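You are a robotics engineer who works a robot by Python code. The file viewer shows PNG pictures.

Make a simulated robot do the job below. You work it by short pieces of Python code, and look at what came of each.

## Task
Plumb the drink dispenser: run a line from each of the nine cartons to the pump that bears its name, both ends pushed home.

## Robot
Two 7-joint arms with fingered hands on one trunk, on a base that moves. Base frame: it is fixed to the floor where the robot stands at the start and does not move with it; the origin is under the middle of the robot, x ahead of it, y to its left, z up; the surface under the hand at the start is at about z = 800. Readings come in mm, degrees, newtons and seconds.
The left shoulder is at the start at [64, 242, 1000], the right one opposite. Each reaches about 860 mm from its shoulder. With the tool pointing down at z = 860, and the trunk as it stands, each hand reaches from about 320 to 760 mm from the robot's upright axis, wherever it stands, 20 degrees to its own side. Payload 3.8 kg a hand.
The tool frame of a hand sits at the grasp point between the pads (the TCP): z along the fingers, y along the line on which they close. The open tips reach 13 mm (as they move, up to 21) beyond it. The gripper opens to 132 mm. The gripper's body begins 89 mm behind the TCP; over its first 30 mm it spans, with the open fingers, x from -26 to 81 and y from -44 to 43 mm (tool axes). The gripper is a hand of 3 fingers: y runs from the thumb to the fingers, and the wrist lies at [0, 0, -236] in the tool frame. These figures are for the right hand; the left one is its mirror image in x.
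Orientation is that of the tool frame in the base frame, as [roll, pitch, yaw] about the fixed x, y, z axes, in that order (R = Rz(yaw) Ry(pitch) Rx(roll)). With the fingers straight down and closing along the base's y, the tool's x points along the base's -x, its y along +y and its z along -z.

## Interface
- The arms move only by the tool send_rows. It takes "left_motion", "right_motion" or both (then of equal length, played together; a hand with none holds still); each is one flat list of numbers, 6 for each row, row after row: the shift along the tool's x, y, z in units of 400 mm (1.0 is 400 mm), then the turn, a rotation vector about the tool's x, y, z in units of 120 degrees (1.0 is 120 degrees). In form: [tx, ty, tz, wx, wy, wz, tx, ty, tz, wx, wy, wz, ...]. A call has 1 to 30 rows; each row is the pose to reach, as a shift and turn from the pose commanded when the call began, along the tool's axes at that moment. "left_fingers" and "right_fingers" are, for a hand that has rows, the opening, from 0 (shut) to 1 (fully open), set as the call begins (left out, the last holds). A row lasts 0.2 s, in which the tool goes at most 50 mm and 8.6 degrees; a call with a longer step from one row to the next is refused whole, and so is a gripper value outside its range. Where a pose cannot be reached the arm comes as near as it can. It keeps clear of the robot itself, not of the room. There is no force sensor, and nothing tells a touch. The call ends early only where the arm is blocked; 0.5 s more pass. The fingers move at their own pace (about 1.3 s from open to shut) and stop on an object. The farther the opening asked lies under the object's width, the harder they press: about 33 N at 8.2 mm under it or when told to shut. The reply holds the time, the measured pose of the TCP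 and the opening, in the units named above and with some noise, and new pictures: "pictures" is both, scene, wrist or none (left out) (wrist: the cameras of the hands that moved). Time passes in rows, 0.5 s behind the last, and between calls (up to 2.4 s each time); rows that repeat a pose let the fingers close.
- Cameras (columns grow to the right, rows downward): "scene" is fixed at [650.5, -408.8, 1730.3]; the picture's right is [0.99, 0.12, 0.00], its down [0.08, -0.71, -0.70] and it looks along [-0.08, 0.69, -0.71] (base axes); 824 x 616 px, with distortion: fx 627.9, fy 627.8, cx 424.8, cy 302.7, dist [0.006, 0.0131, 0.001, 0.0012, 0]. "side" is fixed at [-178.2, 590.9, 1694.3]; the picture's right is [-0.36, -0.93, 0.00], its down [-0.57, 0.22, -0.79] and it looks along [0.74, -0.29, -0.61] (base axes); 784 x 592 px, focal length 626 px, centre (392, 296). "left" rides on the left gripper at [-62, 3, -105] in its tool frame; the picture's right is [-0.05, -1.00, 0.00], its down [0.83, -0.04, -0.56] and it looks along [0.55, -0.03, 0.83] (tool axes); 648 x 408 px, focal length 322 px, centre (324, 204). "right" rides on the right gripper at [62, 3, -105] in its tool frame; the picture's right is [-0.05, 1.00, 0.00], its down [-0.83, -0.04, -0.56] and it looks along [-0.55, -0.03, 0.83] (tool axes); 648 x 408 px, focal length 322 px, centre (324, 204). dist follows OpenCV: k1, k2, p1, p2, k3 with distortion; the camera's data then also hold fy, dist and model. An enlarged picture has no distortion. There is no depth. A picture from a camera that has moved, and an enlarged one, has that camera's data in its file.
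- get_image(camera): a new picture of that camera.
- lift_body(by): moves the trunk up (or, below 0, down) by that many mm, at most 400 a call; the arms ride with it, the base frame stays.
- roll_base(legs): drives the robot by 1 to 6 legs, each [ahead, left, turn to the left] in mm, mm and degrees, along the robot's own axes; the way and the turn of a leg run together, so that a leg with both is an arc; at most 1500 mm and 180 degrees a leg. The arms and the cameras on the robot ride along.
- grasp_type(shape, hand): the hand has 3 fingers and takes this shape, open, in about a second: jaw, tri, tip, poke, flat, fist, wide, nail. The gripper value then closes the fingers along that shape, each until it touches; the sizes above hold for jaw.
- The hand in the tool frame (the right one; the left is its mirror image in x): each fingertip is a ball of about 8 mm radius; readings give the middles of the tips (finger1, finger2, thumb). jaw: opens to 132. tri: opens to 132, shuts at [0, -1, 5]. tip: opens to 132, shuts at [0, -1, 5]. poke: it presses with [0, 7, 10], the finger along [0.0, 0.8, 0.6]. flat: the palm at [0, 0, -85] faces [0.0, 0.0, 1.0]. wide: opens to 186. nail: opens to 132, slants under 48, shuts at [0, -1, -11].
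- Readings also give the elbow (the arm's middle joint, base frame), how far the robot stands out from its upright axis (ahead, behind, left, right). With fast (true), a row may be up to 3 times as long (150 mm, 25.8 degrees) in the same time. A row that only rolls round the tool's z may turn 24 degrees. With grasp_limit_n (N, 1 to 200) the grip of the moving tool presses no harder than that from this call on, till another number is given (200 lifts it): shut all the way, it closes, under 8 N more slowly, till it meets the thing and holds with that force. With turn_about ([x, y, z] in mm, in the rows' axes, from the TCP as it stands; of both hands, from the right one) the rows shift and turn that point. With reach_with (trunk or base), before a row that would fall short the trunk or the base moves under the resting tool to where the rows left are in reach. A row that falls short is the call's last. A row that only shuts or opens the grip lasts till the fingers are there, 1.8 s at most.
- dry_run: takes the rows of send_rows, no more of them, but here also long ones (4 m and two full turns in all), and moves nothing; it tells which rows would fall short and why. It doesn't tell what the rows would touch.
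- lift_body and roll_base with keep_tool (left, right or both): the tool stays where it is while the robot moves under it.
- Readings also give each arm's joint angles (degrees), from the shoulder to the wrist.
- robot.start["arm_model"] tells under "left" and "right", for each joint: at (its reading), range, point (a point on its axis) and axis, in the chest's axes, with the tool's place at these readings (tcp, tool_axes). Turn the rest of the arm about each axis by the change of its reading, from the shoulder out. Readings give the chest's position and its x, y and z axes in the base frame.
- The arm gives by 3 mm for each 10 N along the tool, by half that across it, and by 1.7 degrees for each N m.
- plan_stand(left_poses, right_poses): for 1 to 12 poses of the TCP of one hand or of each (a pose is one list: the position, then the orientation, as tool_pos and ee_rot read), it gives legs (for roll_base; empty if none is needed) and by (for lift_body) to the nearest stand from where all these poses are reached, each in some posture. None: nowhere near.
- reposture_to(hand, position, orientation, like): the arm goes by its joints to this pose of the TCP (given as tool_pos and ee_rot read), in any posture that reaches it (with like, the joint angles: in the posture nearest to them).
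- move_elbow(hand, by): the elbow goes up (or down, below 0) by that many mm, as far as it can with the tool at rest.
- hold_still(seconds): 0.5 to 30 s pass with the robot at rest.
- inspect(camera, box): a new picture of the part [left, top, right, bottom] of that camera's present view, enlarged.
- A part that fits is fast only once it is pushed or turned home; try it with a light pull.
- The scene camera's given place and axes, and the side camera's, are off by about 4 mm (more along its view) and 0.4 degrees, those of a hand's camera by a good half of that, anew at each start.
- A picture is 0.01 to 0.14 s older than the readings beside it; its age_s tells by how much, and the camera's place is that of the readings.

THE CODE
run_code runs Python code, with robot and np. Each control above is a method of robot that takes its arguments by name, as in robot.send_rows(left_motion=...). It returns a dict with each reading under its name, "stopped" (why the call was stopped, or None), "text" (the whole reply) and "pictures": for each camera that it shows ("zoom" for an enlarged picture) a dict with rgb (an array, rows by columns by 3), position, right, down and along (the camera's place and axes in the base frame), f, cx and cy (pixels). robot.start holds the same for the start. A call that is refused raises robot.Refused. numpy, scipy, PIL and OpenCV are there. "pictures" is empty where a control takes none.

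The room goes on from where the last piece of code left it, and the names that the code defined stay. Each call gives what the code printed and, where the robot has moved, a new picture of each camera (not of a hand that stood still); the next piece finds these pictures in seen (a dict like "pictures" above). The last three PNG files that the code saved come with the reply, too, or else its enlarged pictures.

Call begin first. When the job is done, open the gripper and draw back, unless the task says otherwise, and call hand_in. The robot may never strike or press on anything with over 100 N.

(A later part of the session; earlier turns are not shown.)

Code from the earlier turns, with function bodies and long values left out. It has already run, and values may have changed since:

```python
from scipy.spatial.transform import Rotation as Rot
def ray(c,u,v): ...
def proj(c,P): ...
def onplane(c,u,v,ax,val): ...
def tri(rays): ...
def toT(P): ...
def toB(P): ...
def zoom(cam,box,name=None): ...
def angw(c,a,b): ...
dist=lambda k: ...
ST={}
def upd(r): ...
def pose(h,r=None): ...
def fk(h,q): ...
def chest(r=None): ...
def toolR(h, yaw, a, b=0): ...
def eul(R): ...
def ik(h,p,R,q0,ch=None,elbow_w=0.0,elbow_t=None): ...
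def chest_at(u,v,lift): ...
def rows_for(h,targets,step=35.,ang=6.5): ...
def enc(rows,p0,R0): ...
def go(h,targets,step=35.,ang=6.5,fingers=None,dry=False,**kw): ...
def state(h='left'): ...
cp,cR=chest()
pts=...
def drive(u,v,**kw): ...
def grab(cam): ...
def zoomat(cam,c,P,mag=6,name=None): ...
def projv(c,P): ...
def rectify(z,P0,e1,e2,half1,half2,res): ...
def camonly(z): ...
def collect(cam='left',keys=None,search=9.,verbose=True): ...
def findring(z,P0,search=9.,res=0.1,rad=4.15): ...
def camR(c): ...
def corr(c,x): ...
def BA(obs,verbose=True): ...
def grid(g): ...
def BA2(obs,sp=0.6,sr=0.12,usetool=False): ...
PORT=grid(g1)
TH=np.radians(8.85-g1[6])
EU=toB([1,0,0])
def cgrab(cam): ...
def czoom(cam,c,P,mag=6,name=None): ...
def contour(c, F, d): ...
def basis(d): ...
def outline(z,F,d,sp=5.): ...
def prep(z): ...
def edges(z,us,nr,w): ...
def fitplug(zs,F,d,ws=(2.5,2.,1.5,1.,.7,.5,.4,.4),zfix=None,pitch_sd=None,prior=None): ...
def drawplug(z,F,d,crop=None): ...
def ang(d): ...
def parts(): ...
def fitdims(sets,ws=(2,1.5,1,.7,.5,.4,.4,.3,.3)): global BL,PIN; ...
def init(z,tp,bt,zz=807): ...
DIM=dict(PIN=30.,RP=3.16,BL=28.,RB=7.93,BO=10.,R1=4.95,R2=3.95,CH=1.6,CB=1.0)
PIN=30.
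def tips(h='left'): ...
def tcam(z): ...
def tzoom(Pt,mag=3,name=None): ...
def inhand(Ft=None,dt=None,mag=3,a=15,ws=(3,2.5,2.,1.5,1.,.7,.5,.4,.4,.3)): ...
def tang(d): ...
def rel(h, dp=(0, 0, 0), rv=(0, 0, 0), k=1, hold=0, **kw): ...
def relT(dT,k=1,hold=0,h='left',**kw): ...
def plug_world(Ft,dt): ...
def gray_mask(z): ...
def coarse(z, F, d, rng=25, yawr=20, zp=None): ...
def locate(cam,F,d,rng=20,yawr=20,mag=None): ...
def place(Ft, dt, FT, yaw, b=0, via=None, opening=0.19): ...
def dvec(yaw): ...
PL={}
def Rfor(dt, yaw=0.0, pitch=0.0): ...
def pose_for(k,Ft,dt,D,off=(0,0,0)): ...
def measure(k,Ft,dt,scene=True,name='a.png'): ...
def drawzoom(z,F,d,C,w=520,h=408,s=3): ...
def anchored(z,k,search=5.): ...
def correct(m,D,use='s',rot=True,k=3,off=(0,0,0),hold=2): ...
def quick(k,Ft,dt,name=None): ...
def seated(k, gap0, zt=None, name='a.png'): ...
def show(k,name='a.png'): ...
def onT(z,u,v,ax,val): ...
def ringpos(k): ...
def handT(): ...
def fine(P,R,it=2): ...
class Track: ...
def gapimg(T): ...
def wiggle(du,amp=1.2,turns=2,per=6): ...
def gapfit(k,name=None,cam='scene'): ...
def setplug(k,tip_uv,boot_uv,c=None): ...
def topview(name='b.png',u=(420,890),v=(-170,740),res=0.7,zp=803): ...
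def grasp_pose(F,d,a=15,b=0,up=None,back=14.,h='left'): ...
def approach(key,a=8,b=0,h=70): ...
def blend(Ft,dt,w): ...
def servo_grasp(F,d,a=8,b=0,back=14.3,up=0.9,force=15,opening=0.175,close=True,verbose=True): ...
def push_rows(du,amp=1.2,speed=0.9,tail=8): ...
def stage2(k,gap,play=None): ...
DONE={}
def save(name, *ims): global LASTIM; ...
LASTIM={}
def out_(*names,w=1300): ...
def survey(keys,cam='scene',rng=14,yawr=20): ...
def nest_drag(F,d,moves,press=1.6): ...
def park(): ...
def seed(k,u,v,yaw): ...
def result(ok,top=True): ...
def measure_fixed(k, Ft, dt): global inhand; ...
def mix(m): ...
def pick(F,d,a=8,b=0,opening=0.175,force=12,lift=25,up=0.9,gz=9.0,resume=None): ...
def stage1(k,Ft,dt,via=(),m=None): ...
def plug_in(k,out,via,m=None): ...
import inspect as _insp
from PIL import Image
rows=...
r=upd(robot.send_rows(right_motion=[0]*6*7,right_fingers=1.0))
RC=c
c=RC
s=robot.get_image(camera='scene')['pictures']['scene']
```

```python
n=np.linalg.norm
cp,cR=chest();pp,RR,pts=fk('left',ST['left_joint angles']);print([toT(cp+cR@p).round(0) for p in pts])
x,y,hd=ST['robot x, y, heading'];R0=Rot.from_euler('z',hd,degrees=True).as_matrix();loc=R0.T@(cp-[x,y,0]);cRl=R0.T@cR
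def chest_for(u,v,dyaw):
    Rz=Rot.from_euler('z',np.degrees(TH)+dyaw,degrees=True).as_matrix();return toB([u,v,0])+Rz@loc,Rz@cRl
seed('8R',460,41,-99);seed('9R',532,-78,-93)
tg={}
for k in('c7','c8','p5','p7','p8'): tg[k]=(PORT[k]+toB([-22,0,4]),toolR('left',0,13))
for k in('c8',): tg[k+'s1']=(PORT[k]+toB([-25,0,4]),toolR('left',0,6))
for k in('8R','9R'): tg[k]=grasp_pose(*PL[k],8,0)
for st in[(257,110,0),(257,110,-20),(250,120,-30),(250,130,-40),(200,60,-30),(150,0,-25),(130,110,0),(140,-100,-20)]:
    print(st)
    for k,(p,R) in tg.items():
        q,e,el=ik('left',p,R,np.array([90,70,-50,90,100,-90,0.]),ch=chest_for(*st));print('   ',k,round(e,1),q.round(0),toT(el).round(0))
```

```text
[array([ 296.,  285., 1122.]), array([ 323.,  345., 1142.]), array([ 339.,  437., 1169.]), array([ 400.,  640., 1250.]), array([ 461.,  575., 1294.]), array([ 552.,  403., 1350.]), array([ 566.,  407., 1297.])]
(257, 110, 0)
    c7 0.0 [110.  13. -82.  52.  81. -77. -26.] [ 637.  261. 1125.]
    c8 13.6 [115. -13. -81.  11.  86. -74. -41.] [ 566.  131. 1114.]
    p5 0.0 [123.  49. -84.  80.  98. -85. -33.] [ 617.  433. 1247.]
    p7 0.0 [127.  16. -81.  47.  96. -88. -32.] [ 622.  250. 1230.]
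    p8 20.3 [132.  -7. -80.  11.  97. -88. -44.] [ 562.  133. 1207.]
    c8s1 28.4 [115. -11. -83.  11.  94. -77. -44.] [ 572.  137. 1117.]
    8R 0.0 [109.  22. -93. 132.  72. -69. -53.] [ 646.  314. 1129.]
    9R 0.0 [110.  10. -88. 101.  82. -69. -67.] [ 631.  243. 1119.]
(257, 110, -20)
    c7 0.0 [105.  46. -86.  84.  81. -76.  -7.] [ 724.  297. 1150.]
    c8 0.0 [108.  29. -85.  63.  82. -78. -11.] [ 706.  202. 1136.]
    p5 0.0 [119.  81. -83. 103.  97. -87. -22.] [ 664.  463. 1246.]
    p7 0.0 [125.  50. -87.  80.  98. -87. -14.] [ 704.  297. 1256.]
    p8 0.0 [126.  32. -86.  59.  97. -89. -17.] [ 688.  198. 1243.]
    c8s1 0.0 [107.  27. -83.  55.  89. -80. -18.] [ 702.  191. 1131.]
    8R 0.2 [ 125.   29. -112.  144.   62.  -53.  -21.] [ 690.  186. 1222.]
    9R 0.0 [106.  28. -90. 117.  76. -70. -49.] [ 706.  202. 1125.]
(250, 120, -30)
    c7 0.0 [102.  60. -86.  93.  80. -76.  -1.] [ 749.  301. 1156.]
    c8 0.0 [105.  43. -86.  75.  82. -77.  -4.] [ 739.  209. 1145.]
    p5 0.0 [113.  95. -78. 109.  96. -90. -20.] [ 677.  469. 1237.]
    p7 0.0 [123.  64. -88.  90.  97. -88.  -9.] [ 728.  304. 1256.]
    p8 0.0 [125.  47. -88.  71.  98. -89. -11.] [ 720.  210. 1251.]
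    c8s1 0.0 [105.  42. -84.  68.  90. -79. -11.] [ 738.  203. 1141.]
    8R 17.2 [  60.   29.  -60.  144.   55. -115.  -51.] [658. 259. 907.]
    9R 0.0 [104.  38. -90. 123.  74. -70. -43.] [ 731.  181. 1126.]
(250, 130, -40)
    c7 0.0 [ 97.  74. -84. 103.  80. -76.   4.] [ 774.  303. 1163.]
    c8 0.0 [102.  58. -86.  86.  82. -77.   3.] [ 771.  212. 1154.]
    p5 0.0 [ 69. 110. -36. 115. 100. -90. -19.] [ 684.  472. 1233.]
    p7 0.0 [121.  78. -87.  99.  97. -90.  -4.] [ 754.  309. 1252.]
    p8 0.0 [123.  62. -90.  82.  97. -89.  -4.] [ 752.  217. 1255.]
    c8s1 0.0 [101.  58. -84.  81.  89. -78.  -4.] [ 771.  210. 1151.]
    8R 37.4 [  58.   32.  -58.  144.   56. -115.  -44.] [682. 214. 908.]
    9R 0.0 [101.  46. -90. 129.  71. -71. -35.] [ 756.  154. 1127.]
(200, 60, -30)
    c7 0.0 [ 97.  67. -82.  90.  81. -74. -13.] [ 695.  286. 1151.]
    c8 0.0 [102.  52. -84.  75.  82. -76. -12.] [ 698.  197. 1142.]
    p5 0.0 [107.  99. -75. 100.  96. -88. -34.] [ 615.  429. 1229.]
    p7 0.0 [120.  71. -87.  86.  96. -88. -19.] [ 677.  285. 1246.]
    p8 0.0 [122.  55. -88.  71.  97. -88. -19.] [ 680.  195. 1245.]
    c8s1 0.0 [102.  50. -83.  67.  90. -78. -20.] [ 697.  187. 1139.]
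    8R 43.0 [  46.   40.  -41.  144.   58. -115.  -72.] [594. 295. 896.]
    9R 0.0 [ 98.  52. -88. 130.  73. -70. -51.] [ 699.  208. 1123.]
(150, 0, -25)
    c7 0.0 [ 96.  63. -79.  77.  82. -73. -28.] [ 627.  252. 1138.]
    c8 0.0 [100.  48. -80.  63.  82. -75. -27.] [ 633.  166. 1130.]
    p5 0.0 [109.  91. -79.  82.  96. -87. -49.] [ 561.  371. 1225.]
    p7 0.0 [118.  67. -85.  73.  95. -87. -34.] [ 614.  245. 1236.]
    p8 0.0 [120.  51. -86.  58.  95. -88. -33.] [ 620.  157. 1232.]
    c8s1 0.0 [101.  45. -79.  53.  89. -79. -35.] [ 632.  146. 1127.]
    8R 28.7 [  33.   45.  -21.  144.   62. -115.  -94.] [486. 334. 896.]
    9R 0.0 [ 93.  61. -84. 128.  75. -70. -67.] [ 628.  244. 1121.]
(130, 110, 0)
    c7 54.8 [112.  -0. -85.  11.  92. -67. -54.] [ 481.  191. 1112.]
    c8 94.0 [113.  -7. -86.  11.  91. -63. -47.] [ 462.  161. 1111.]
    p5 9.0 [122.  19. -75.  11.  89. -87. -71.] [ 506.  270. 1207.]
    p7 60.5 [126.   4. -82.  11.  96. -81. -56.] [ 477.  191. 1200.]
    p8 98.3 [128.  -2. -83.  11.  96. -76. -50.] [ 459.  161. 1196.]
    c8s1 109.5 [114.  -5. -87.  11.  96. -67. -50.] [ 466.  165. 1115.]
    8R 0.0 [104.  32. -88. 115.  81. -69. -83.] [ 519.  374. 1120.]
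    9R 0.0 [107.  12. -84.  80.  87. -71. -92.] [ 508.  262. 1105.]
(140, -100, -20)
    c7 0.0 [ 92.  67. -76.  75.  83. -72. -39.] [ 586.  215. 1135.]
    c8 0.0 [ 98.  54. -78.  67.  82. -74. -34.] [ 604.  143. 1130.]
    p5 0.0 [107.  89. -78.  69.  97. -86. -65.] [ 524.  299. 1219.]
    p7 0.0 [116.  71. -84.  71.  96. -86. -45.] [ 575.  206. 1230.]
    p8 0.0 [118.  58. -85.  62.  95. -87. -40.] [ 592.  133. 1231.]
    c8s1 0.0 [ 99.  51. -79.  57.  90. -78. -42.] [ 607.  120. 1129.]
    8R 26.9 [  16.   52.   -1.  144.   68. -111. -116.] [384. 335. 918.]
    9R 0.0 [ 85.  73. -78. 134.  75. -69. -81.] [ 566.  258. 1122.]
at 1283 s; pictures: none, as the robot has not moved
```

```python
def base():
    x,y,hd=ST['robot x, y, heading'];b=toT([x,y,0])[:2];print('base T',b.round(0),'dyaw',round(hd-np.degrees(TH),1));return b,hd-np.degrees(TH)
def turn(dyaw,**kw):
    hd=ST['robot x, y, heading'][2]-np.degrees(TH);r=upd(robot.roll_base(legs=[[0.,0.,float(dyaw-hd)]],**kw));print(r['stopped']);base();return r
zs=czoom('scene',cgrab('scene'),toB([900,-60,1190]),5);zd=czoom('side',cgrab('side'),toB([900,-60,1190]),6)
TAPZ=(zs,zd)
turn(-20);state()
h=zs['rgb'].shape[0];Image.fromarray(np.hstack([zs['rgb'],np.pad(zd['rgb'],((0,h-zd['rgb'].shape[0]),(0,0),(0,0)))])).save('tap.png');print(zs['rgb'].shape,zd['rgb'].shape)
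```

```text
None
base T [258. 111.] dyaw -19.6
left T [ 694.52  276.89 1120.4 ] rot [180.0, -15.0, 3.6] w 26.6 q [113.6, 102.7, -52.9, 130.2, 113.8, -102.2, -16.4] elbowT [ 575.  558. 1251.] t 1284.4
(613, 824, 3) (592, 784, 3)
at 1284 s; pictures: scene, right, left, side, tap.png
```

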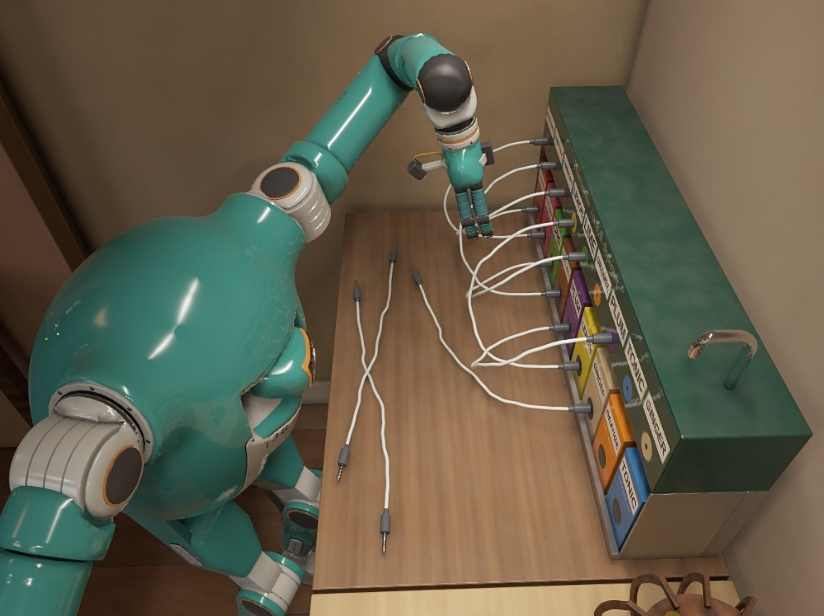

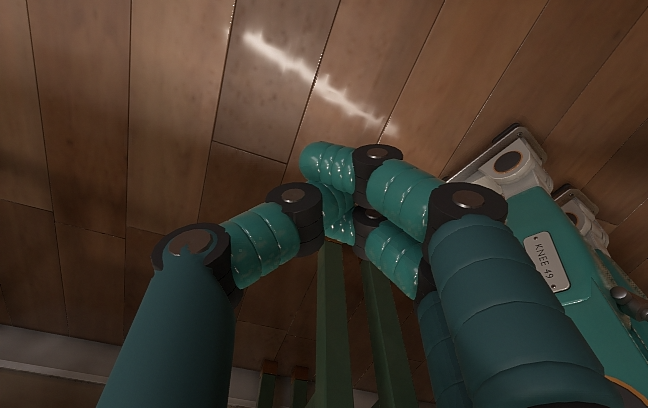

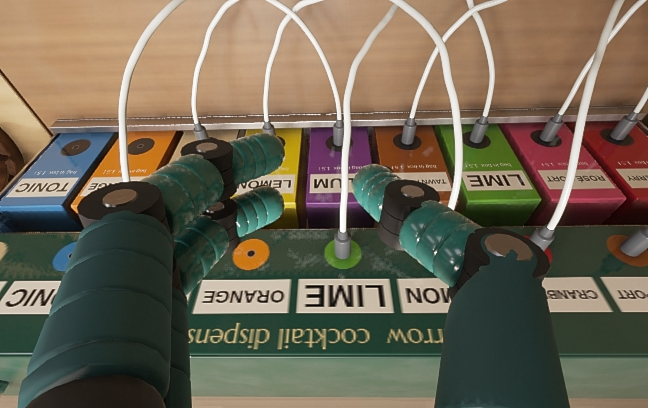

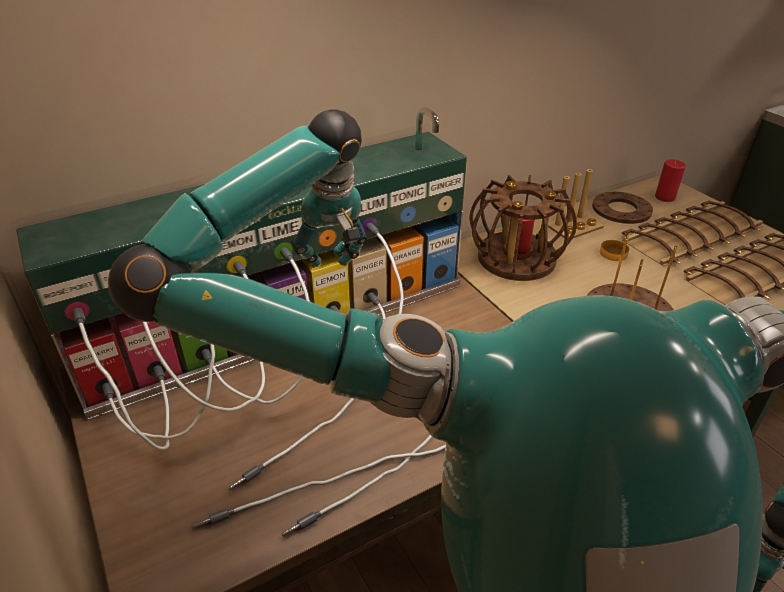

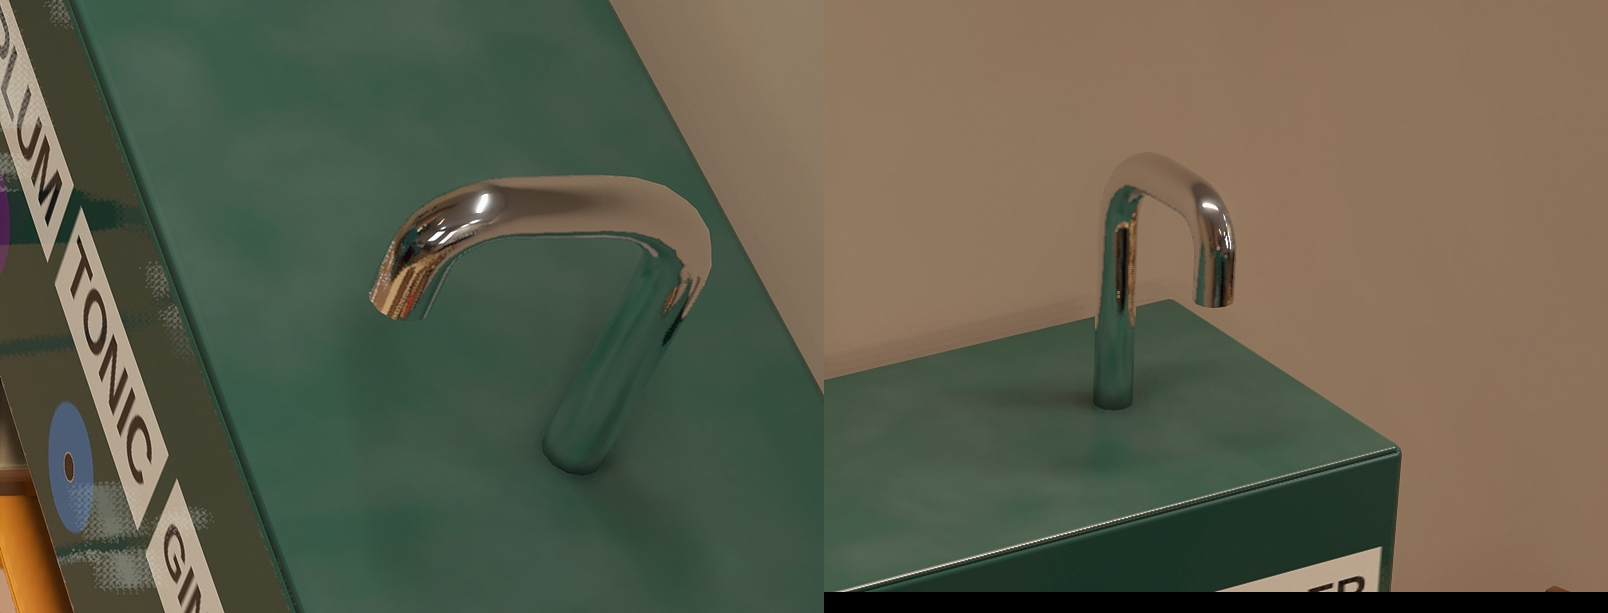

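```python
Tp,er=tri([ray(TAPZ[0],397,305),ray(TAPZ[1],389,303)]);print('tap tip',toT(Tp),er)
turn(0);drive(160,110);base();state()
print(survey(['8R','9R']))
pg,Rg=grasp_pose(*PL['8R'],8,0,back=14)
W=[(toB([540,250,1000]),toolR('left',-35,12)),(toB([490,100,920]),toolR('left',-80,9)),(pg+toB([-10,0,70]),Rg),(pg,Rg)]
go('left',W,dry=True)
out_('s.png',w=500)
```

```text
tap tip [ 897.8   -57.87 1188.49] [0.44274104798510605, 0.4427410479848913]
None
base T [254. 111.] dyaw -0.1
base T [163.   109.94] 8.5 stands out [387.0, 280.0, 598.0, 593.0]
base T [163. 110.] dyaw -0.1
left T [ 519.93  414.85 1123.  ] rot [180.0, -15.0, 23.6] w 26.6 q [113.6, 102.7, -52.9, 130.2, 113.8, -102.2, -16.4] elbowT [ 311.  640. 1247.] t 1289.5
8R [460.  41.] [-99.5   0.1] [[0.93, 0.54, 1.0]]
9R [532.  -77.5] [-92.6   0.3] [[0.86, 0.32, 0.95]]
False
every row is in reach
left fingertips at the last pose, as now bent (base frame): [[427.0, 136.0, 806.0], [426.0, 112.0, 810.0], [470.0, 123.0, 809.0]]
at 1290 s; pictures: scene, right, left, side, out.png
```

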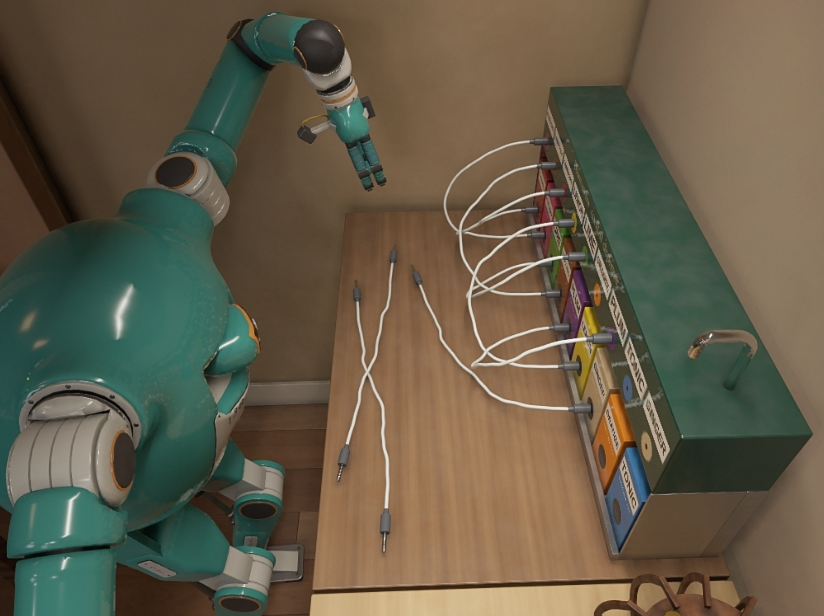

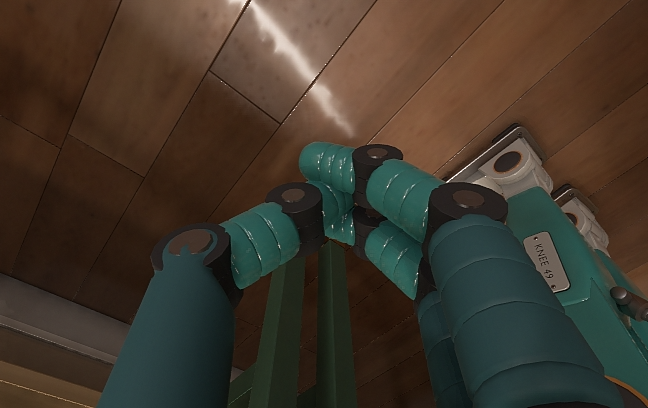

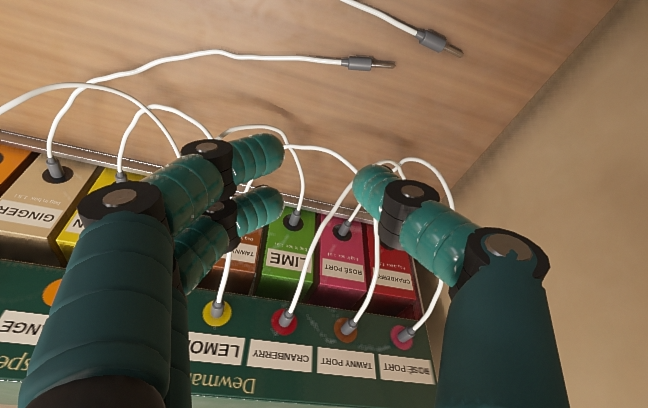

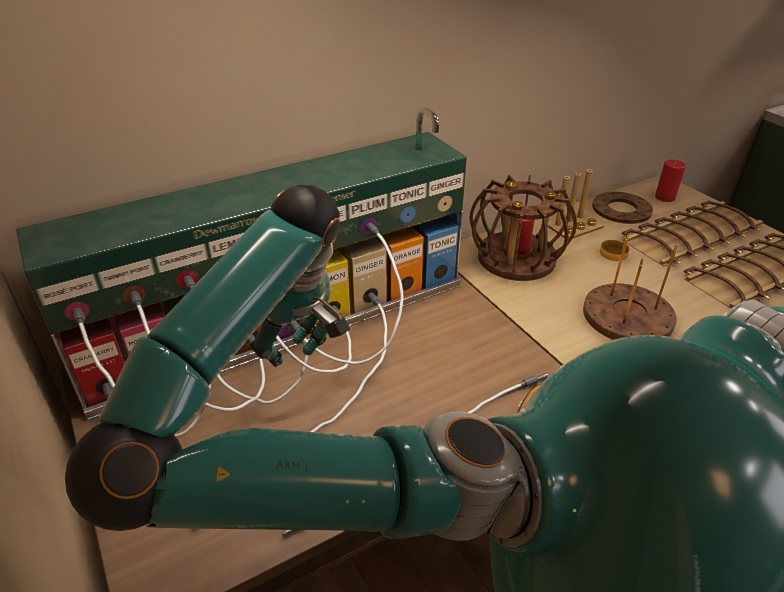

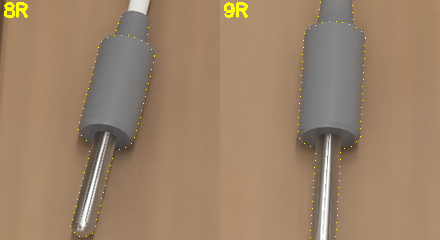

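```python
go('left',W[:2],fingers=0.175);approach('8R');out=pick(*PL['8R'],lift=35);state();out_('c.png',w=900)
```

```text
hover [462.28  39.68 807.08] 805.5 [-99.42   0.2 ] [[0.98, 0.76, 0.5]]
low [462.55  40.51 807.91] 808.4 [-99.57  -0.6 ] [[0.99, 0.69, 0.75]] last step [ 0.02  1.75 -3.1 ]
at [14.12 -0.1  12.72] [8.07 0.19] [[0.99, 0.83, 0.48]] G [ 0.26 -0.14 10.75]
trim 1.5 G [-1.16  0.01  8.62]
lifted [11.69 -1.43  9.8 ] [ 9.42 -1.17] [[0.99, 0.45, 1.0]] G [-2.12 -1.15  7.51] 11.9
left T [464.57  55.59 857.8 ] rot [-179.6, -8.0, -90.7] w 11.9 q [100.7, 31.5, -76.9, 122.1, 80.5, -80.8, -77.1] elbowT [ 552.  374. 1103.] t 1305.9
at 1306 s; pictures: scene, left, side, out.png
```

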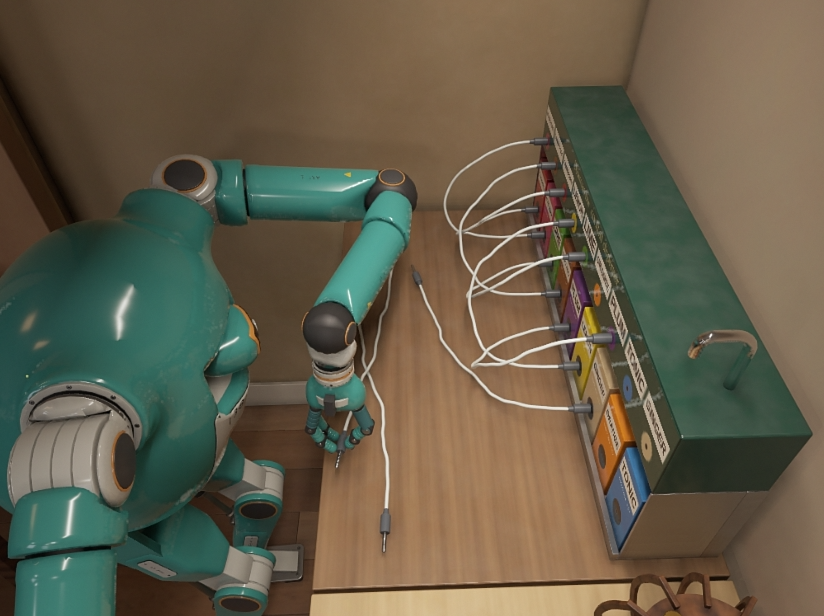

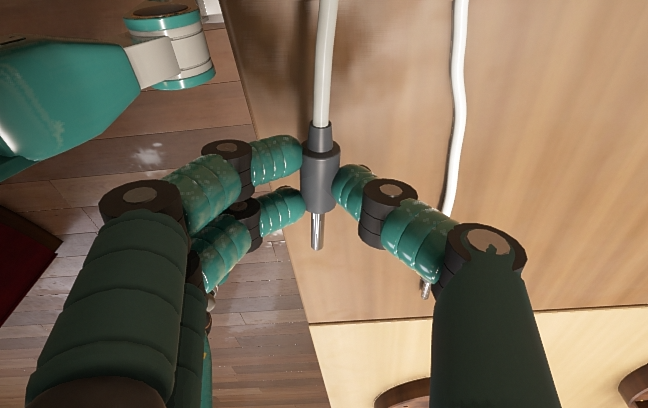

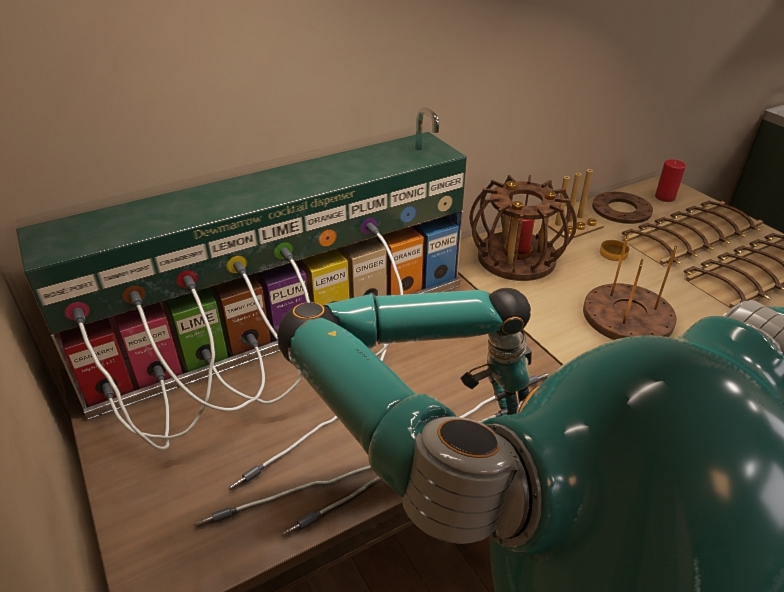

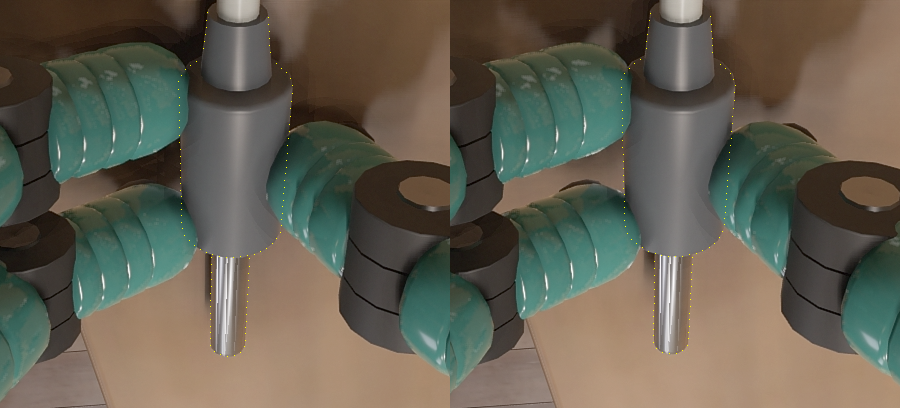

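```python
if go('left',[(toB([560,65,875]),toolR('left',-85,9)),(toB([640,60,885]),toolR('left',-62,9))],step=20,ang=6):
    state();r=drive(255,112,keep_tool='left');print(r['stopped']);state()
    if not r['stopped']:
        r=turn(-20,keep_tool='left');state()
    Ft,dt,q,z=inhand(*out,mag=2.7);print(Ft,tang(dt),q,'G',Ft-14*dt);out_(drawplug(z,Ft,dt),w=500)
```

```text
left T [640.79  59.97 883.9 ] rot [-180.0, -9.0, -53.3] w 12.0 q [102.8, 33.7, -72.8, 94.0, 84.0, -81.2, -69.7] elbowT [ 553.  380. 1118.] t 1310.2
base T [254.38 112.34] 8.9 stands out [449.0, 280.0, 335.0, 593.0]
None
left T [642.06  59.68 883.8 ] rot [179.8, -8.8, -53.4] w 12.0 q [102.5, 34.8, -73.7, 112.7, 81.4, -82.5, -52.0] elbowT [ 645.  392. 1118.] t 1312.6
None
base T [258. 112.] dyaw -20.6
left T [640.88  61.88 883.5 ] rot [179.8, -8.9, -53.2] w 12.0 q [94.7, 58.4, -70.5, 131.3, 80.2, -82.7, -37.4] elbowT [ 720.  378. 1129.] t 1316.0
[12.75 -1.74 10.89] [ 7.8  -1.63] [[0.73, 0.47, 0.87]] G [-1.12 -1.35  8.99]
at 1316 s; pictures: scene, right, left, side, out.png
```

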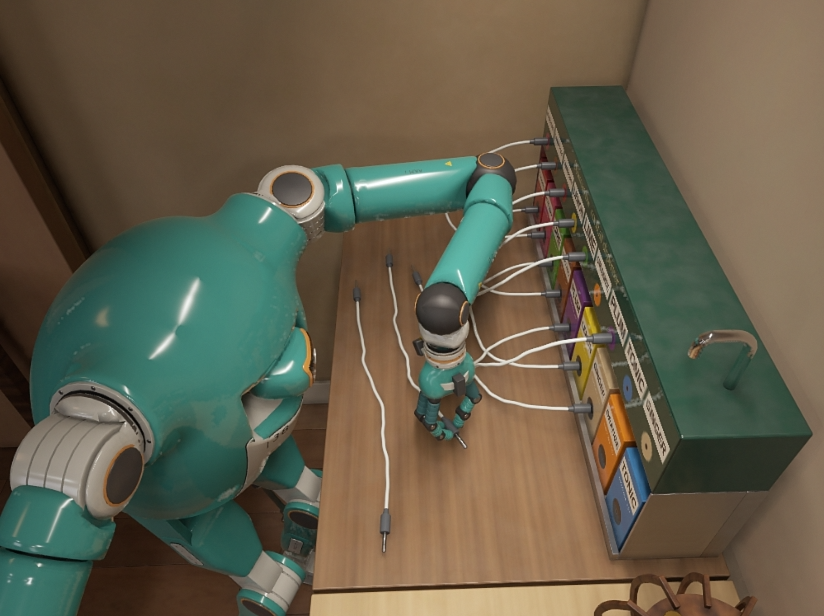

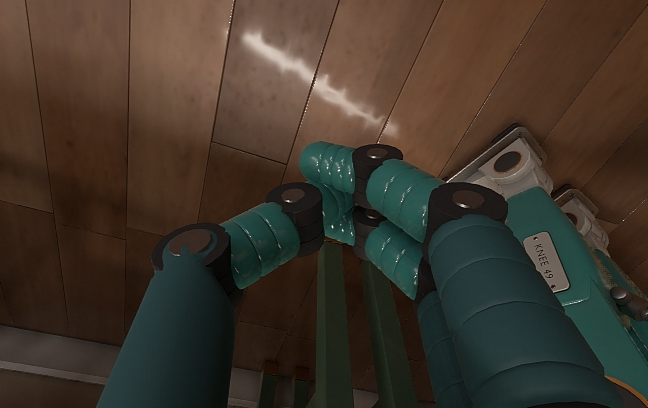

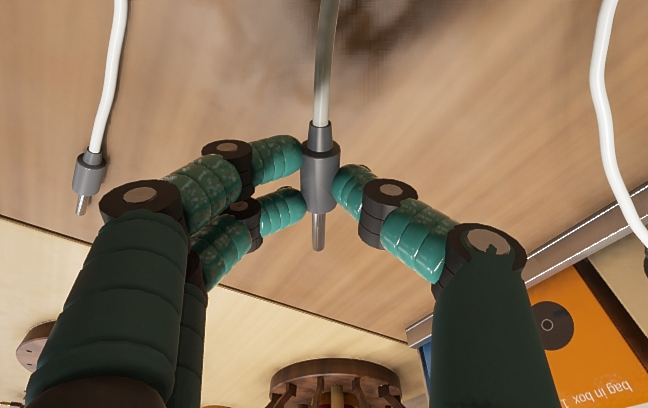

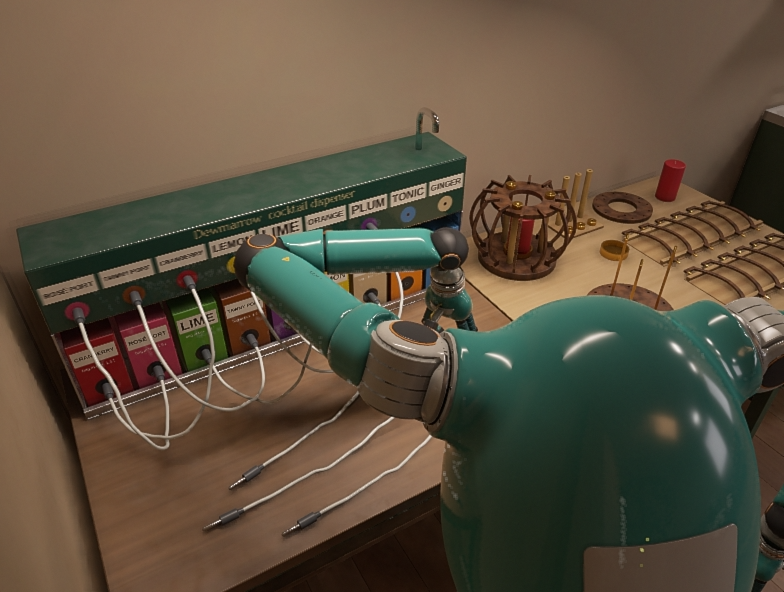

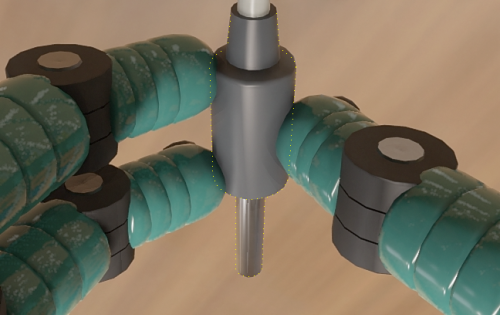

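```python
out=((out[0]+Ft)/2,(out[1]+dt)/n(out[1]+dt))
ok=plug_in('c7',out,[(toB([720,15,882]),toolR('left',-35,9)),(toB([785,5,872]),toolR('left',-10,9))]);state()
out_(*[k for k in('a.png','b.png') if k in LASTIM],w=1100)
```

```text
c7 wrist [-24.02  -2.61   0.41] ang [-0.41  0.55] ring (0.5, 1.0) q [0.85, 0.46, 0.79] e [-0.09 -0.58 -0.14] | scene [-24.66  -2.61   0.94] lam -0.83 gap 0.02 ring (1, 1) sq 0.35
  grip [12.71 -1.46 11.18] [ 8.26 -0.85] was [12.22 -1.59 10.34] [ 8.61 -1.4 ]
c7 wrist [-11.31  -0.14  -0.46] ang [-0.29 -0.  ] ring (0.5, 1.0) q [0.94, 0.49, 0.75] e [ 0.02 -0.76  0.01] | scene [-11.83  -0.15  -0.01] lam -0.68 gap 0.39 ring (1, 1) sq 0.34
entered? [ 3.78  1.05 -0.  ] shift in hand [-0.34 -0.09  1.09] [-2.72  0.24]
stage 1 depth [17.23  0.7   1.62]
regrip [-38.06  -0.36   4.09] 11.7 [[-11.4, 10.5, 5.4], [12.3, 10.7, 5.3], [0.5, -13.9, 3.1]]
asked/moved [(10.1, 2.9)]
c7 front vs mapped face 0.21 side 0.17 tilt 0.3 q 0.54
left T [780.19  15.3  952.4 ] rot [179.9, -13.1, 8.5] w 25.8 q [103.9, 49.0, -67.2, 101.1, 80.7, -95.8, 4.0] elbowT [ 727.  314. 1157.] t 1341.3
at 1341 s; pictures: scene, left, side, out.png
```

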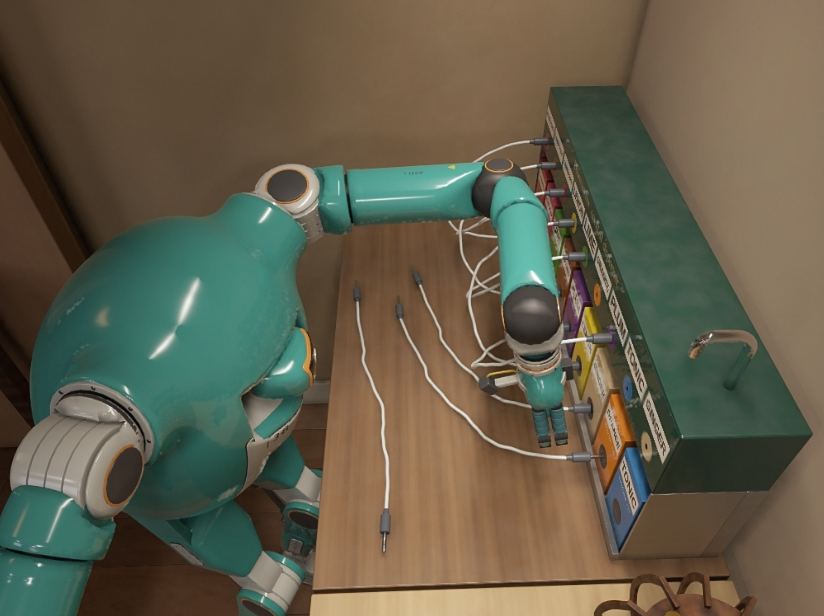

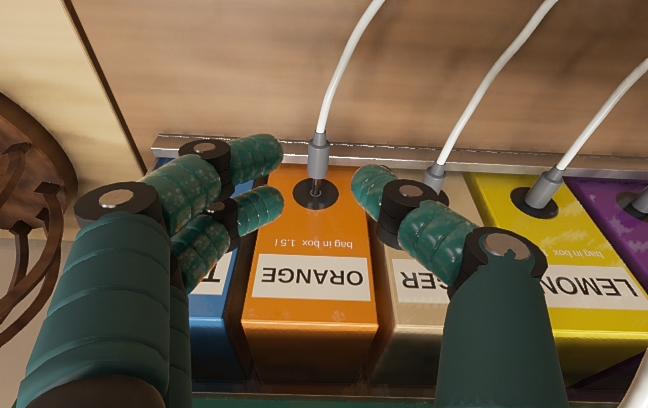

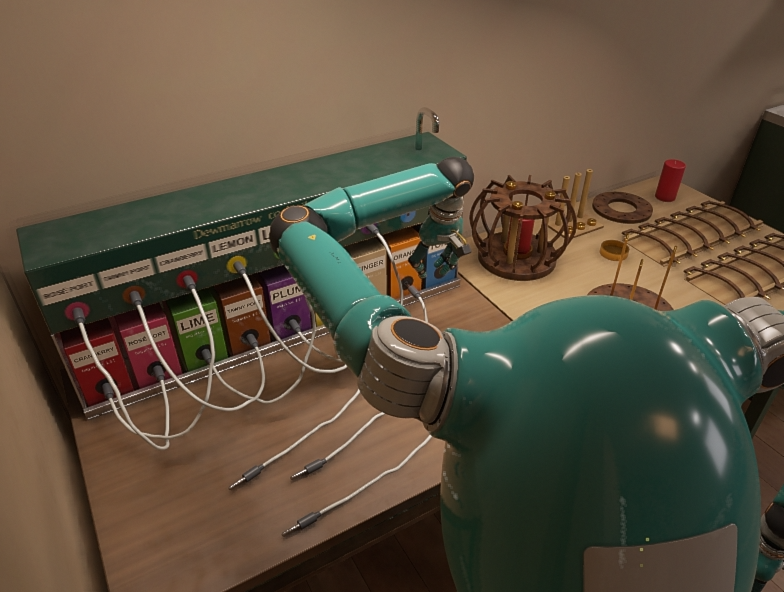

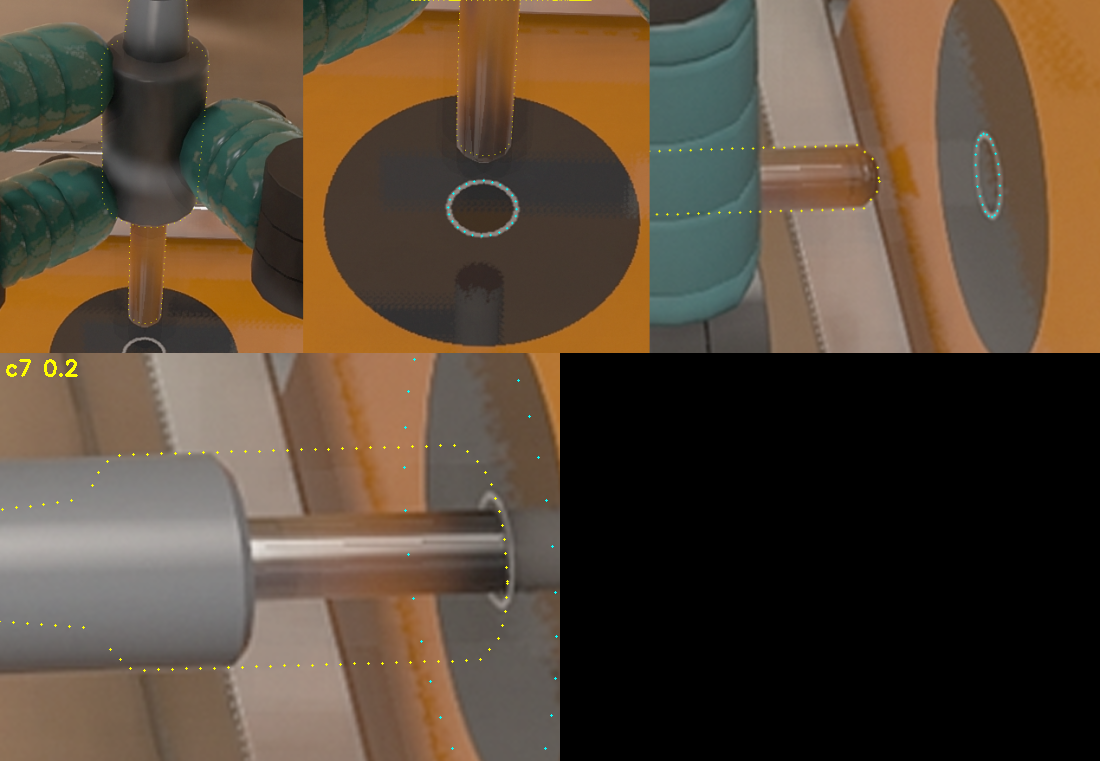

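```python
DONE.pop('c7',None)
print(DIM,PIN)
src=_insp.getsource(gapfit).replace("for g0 in(0.,2.5,5.,8.):","for g0 in g0s:").replace("def gapfit(k,name=None,cam='scene'):","def gapfit2(k,name=None,cam='scene',g0s=(0.,2.5,5.,8.,11.,14.,17.,20.)):")
exec(src)
g,im,z=gapfit2('c7',g0s=(14.,17.,20.))
zl=czoom('left',cgrab('left'),PORT['c7']-EU*20,6)
out_(im,zl['rgb'],w=1200)
```

```text
{'PIN': 30.0, 'RP': 3.16, 'BL': 28.0, 'RB': 7.93, 'BO': 10.0, 'R1': 4.95, 'R2': 3.95, 'CH': 1.6, 'CB': 1.0} 30.0
c7 front vs mapped face -18.94 side -0.03 tilt -0.4 q 0.98
at 1344 s; pictures: out.png
```

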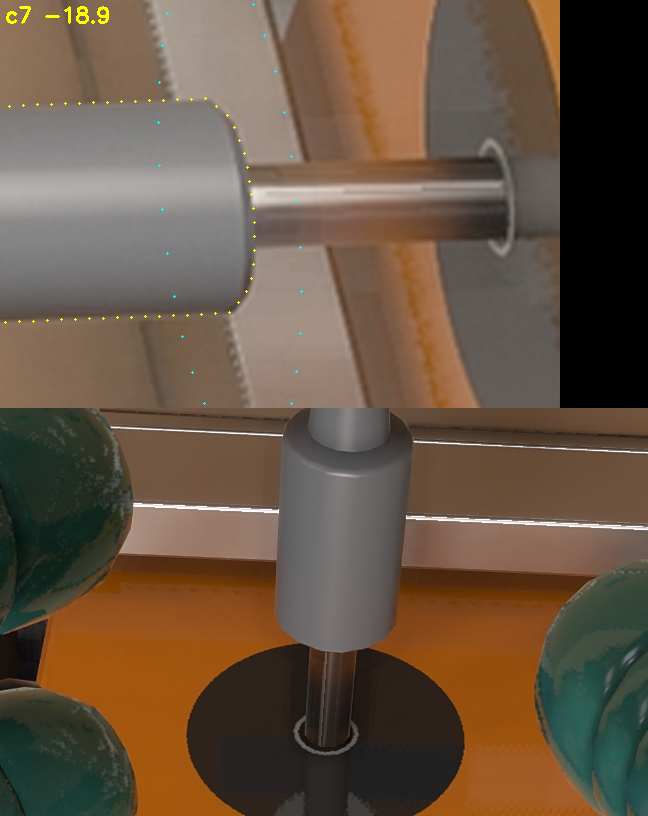

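```python
def regrip(k,gap,e=(0,0,0),force=25):
    R2=toolR('left',0,13);mid=R2@np.array([0,0,4.3]);P=PORT[k]+toB([-gap-24.3,0.6,0.0])-mid-toB(e)
    p,R=pose('left')
    if n(p-P)>30:
        if go('left',[(P+toB([-10,0,40]),R2),(P+toB([-2,0,12]),R2)],fingers=0.17,step=20) is None: return
    else: rel('left',hold=3,left_fingers=0.17)
    fine(P,R2,it=3)
    p,R=handT();Ft,dt,q,z=inhand(R.T@(PORT[k]-EU*gap-p),R.T@EU,mag=2.7);print('before closing',Ft,tang(dt),q,'rear axis pt',Ft-24*dt);i1=drawplug(z,Ft,dt)
    rel('left',hold=6,left_fingers=0.0,grasp_limit_n=force);u0=toT(handT()[0]-PORT[k]);print('regrip',u0,ST['left_width'],ST['left_fingertips'])
    p,R=handT();Ft,dt,q,z=inhand(R.T@(PORT[k]-EU*gap-p),R.T@EU,mag=2.7);save('c.png',i1[:,100:550],drawplug(z,Ft,dt)[:,100:550])
    return u0 if ST['left_width']>6 else None
def push_home(k,u0,tot,cum=0.,maxlag=4.8,n_try=14):
    log=[];adv=toT(handT()[0]-PORT[k])[0]-u0[0];stall=0
    for i in range(n_try):
        lag=cum-adv;stp=float(np.clip(maxlag+0.7-lag,0.01,4.0))
        r=push_rows(stp,amp=1.2 if stall<1 else 1.8,tail=6);cum+=stp;h=toT(handT()[0]-PORT[k]);a2=h[0]-u0[0];log.append((round(float(cum),1),round(float(a2),1)))
        stall=stall+1 if a2-adv<0.5 else 0;adv=a2
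        if r['stopped']: print(r['stopped']);break
        if cum-adv>maxlag and adv>tot-1.5 and stall: break
        if stall>=3: break
    print('asked/moved',log,'needed',tot)
    if not r['stopped']: relT([-(cum-adv)+0.5,0,0],k=2,hold=1)
    return adv
u0=regrip('c7',18.9,e=(0,-0.7,0))
if u0 is not None: adv=push_home('c7',u0,18.9+1.8+1.0)
zl=czoom('scene',cgrab('scene'),PORT['c7']-EU*20,6);out_('c.png',zl['rgb'],w=900)
```

```text
before closing [25.03 -0.38 12.04] [17.83  0.85] [[0.48, 0.63, 0.82]] rear axis pt [ 2.18 -0.74  4.69]
regrip [-44.77   1.02   3.77] 7.7 [[-11.5, 9.9, 4.8], [12.1, 14.8, 6.1], [0.7, -12.8, 4.5]]
asked/moved [(4.0, 4.2), (8.0, 6.8), (12.0, 9.0), (14.5, 10.9), (16.4, 12.8), (18.3, 14.7), (20.2, 16.7), (22.2, 18.4), (23.9, 20.2), (25.7, 20.7), (26.2, 20.6)] needed 21.7
at 1374 s; pictures: scene, left, side, out.png
```

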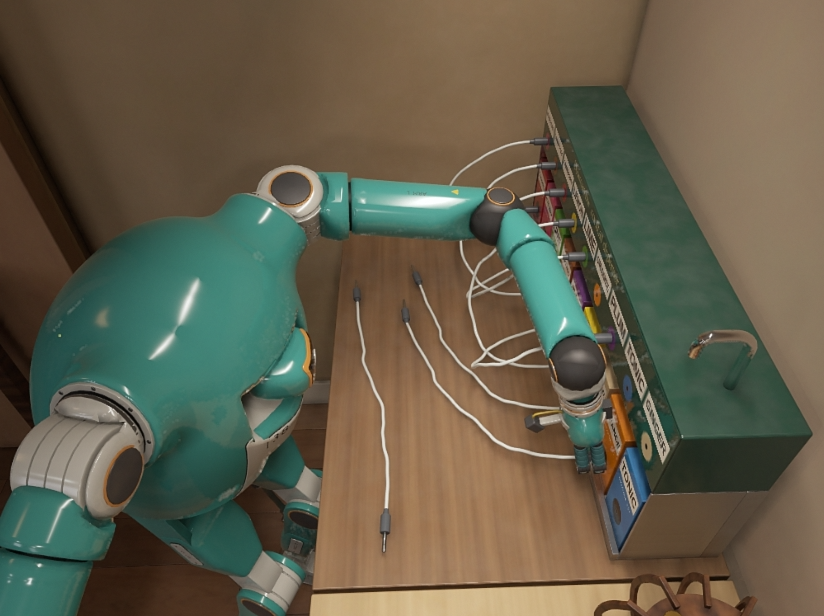

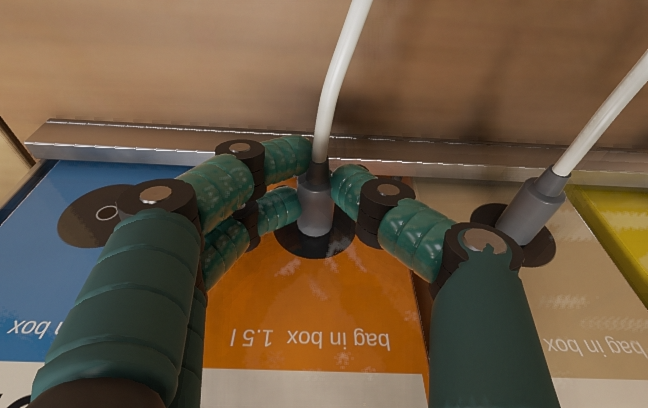

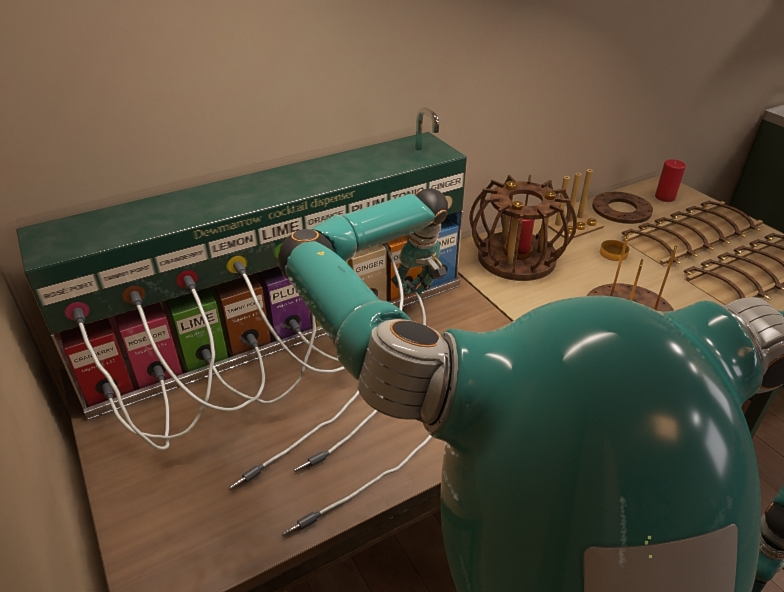

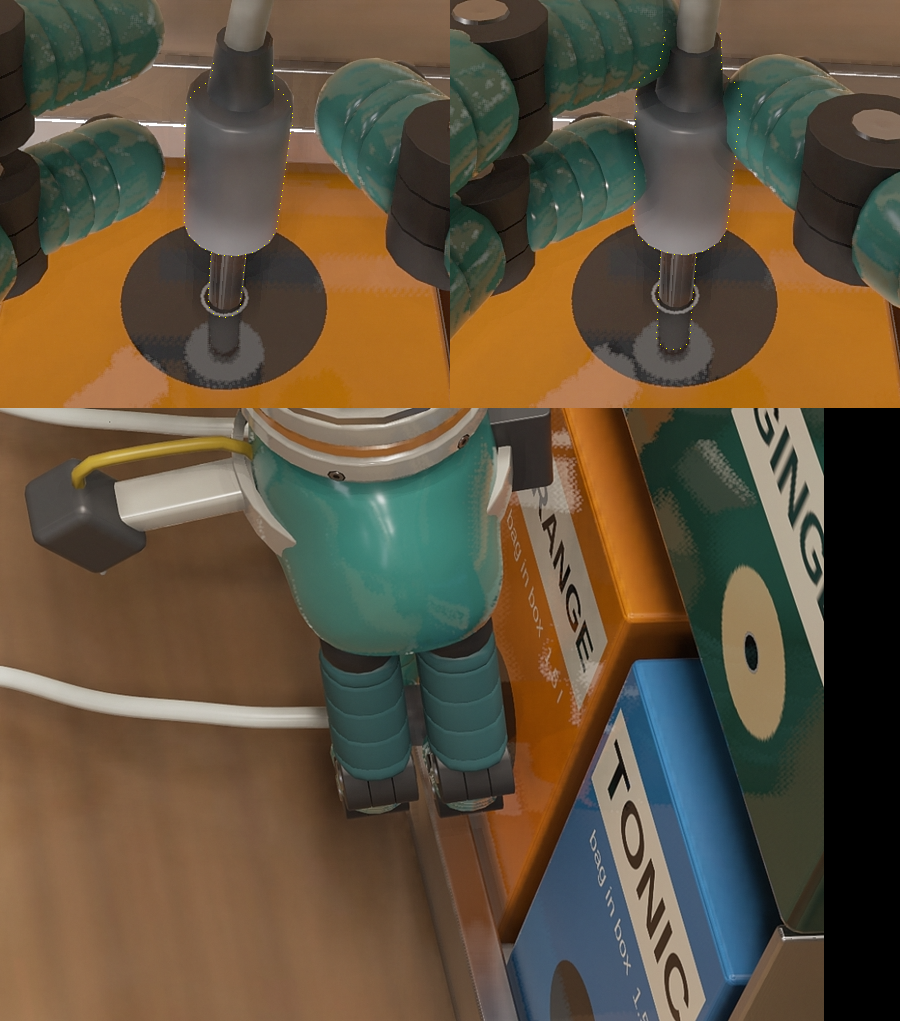

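```python
def let_go(k):
    rel('left',hold=3,left_fingers=0.2);relT([-12,0,35],k=3);relT([-50,0,60],k=3)
    DONE[k]=gapfit2(k,'b.png')[0]
let_go('c7')
go('left',[(toB([700,0,960]),toolR('left',-30,10))])
print(survey(['9R']));out_('b.png','s.png',w=800)
```

```text
c7 front vs mapped face 1.67 side 0.15 tilt -0.1 q 0.90
9R [532.  -77.5] [-92.6   0.3] [[0.86, 0.29, 0.95]]
False
at 1382 s; pictures: scene, left, side, out.png
```

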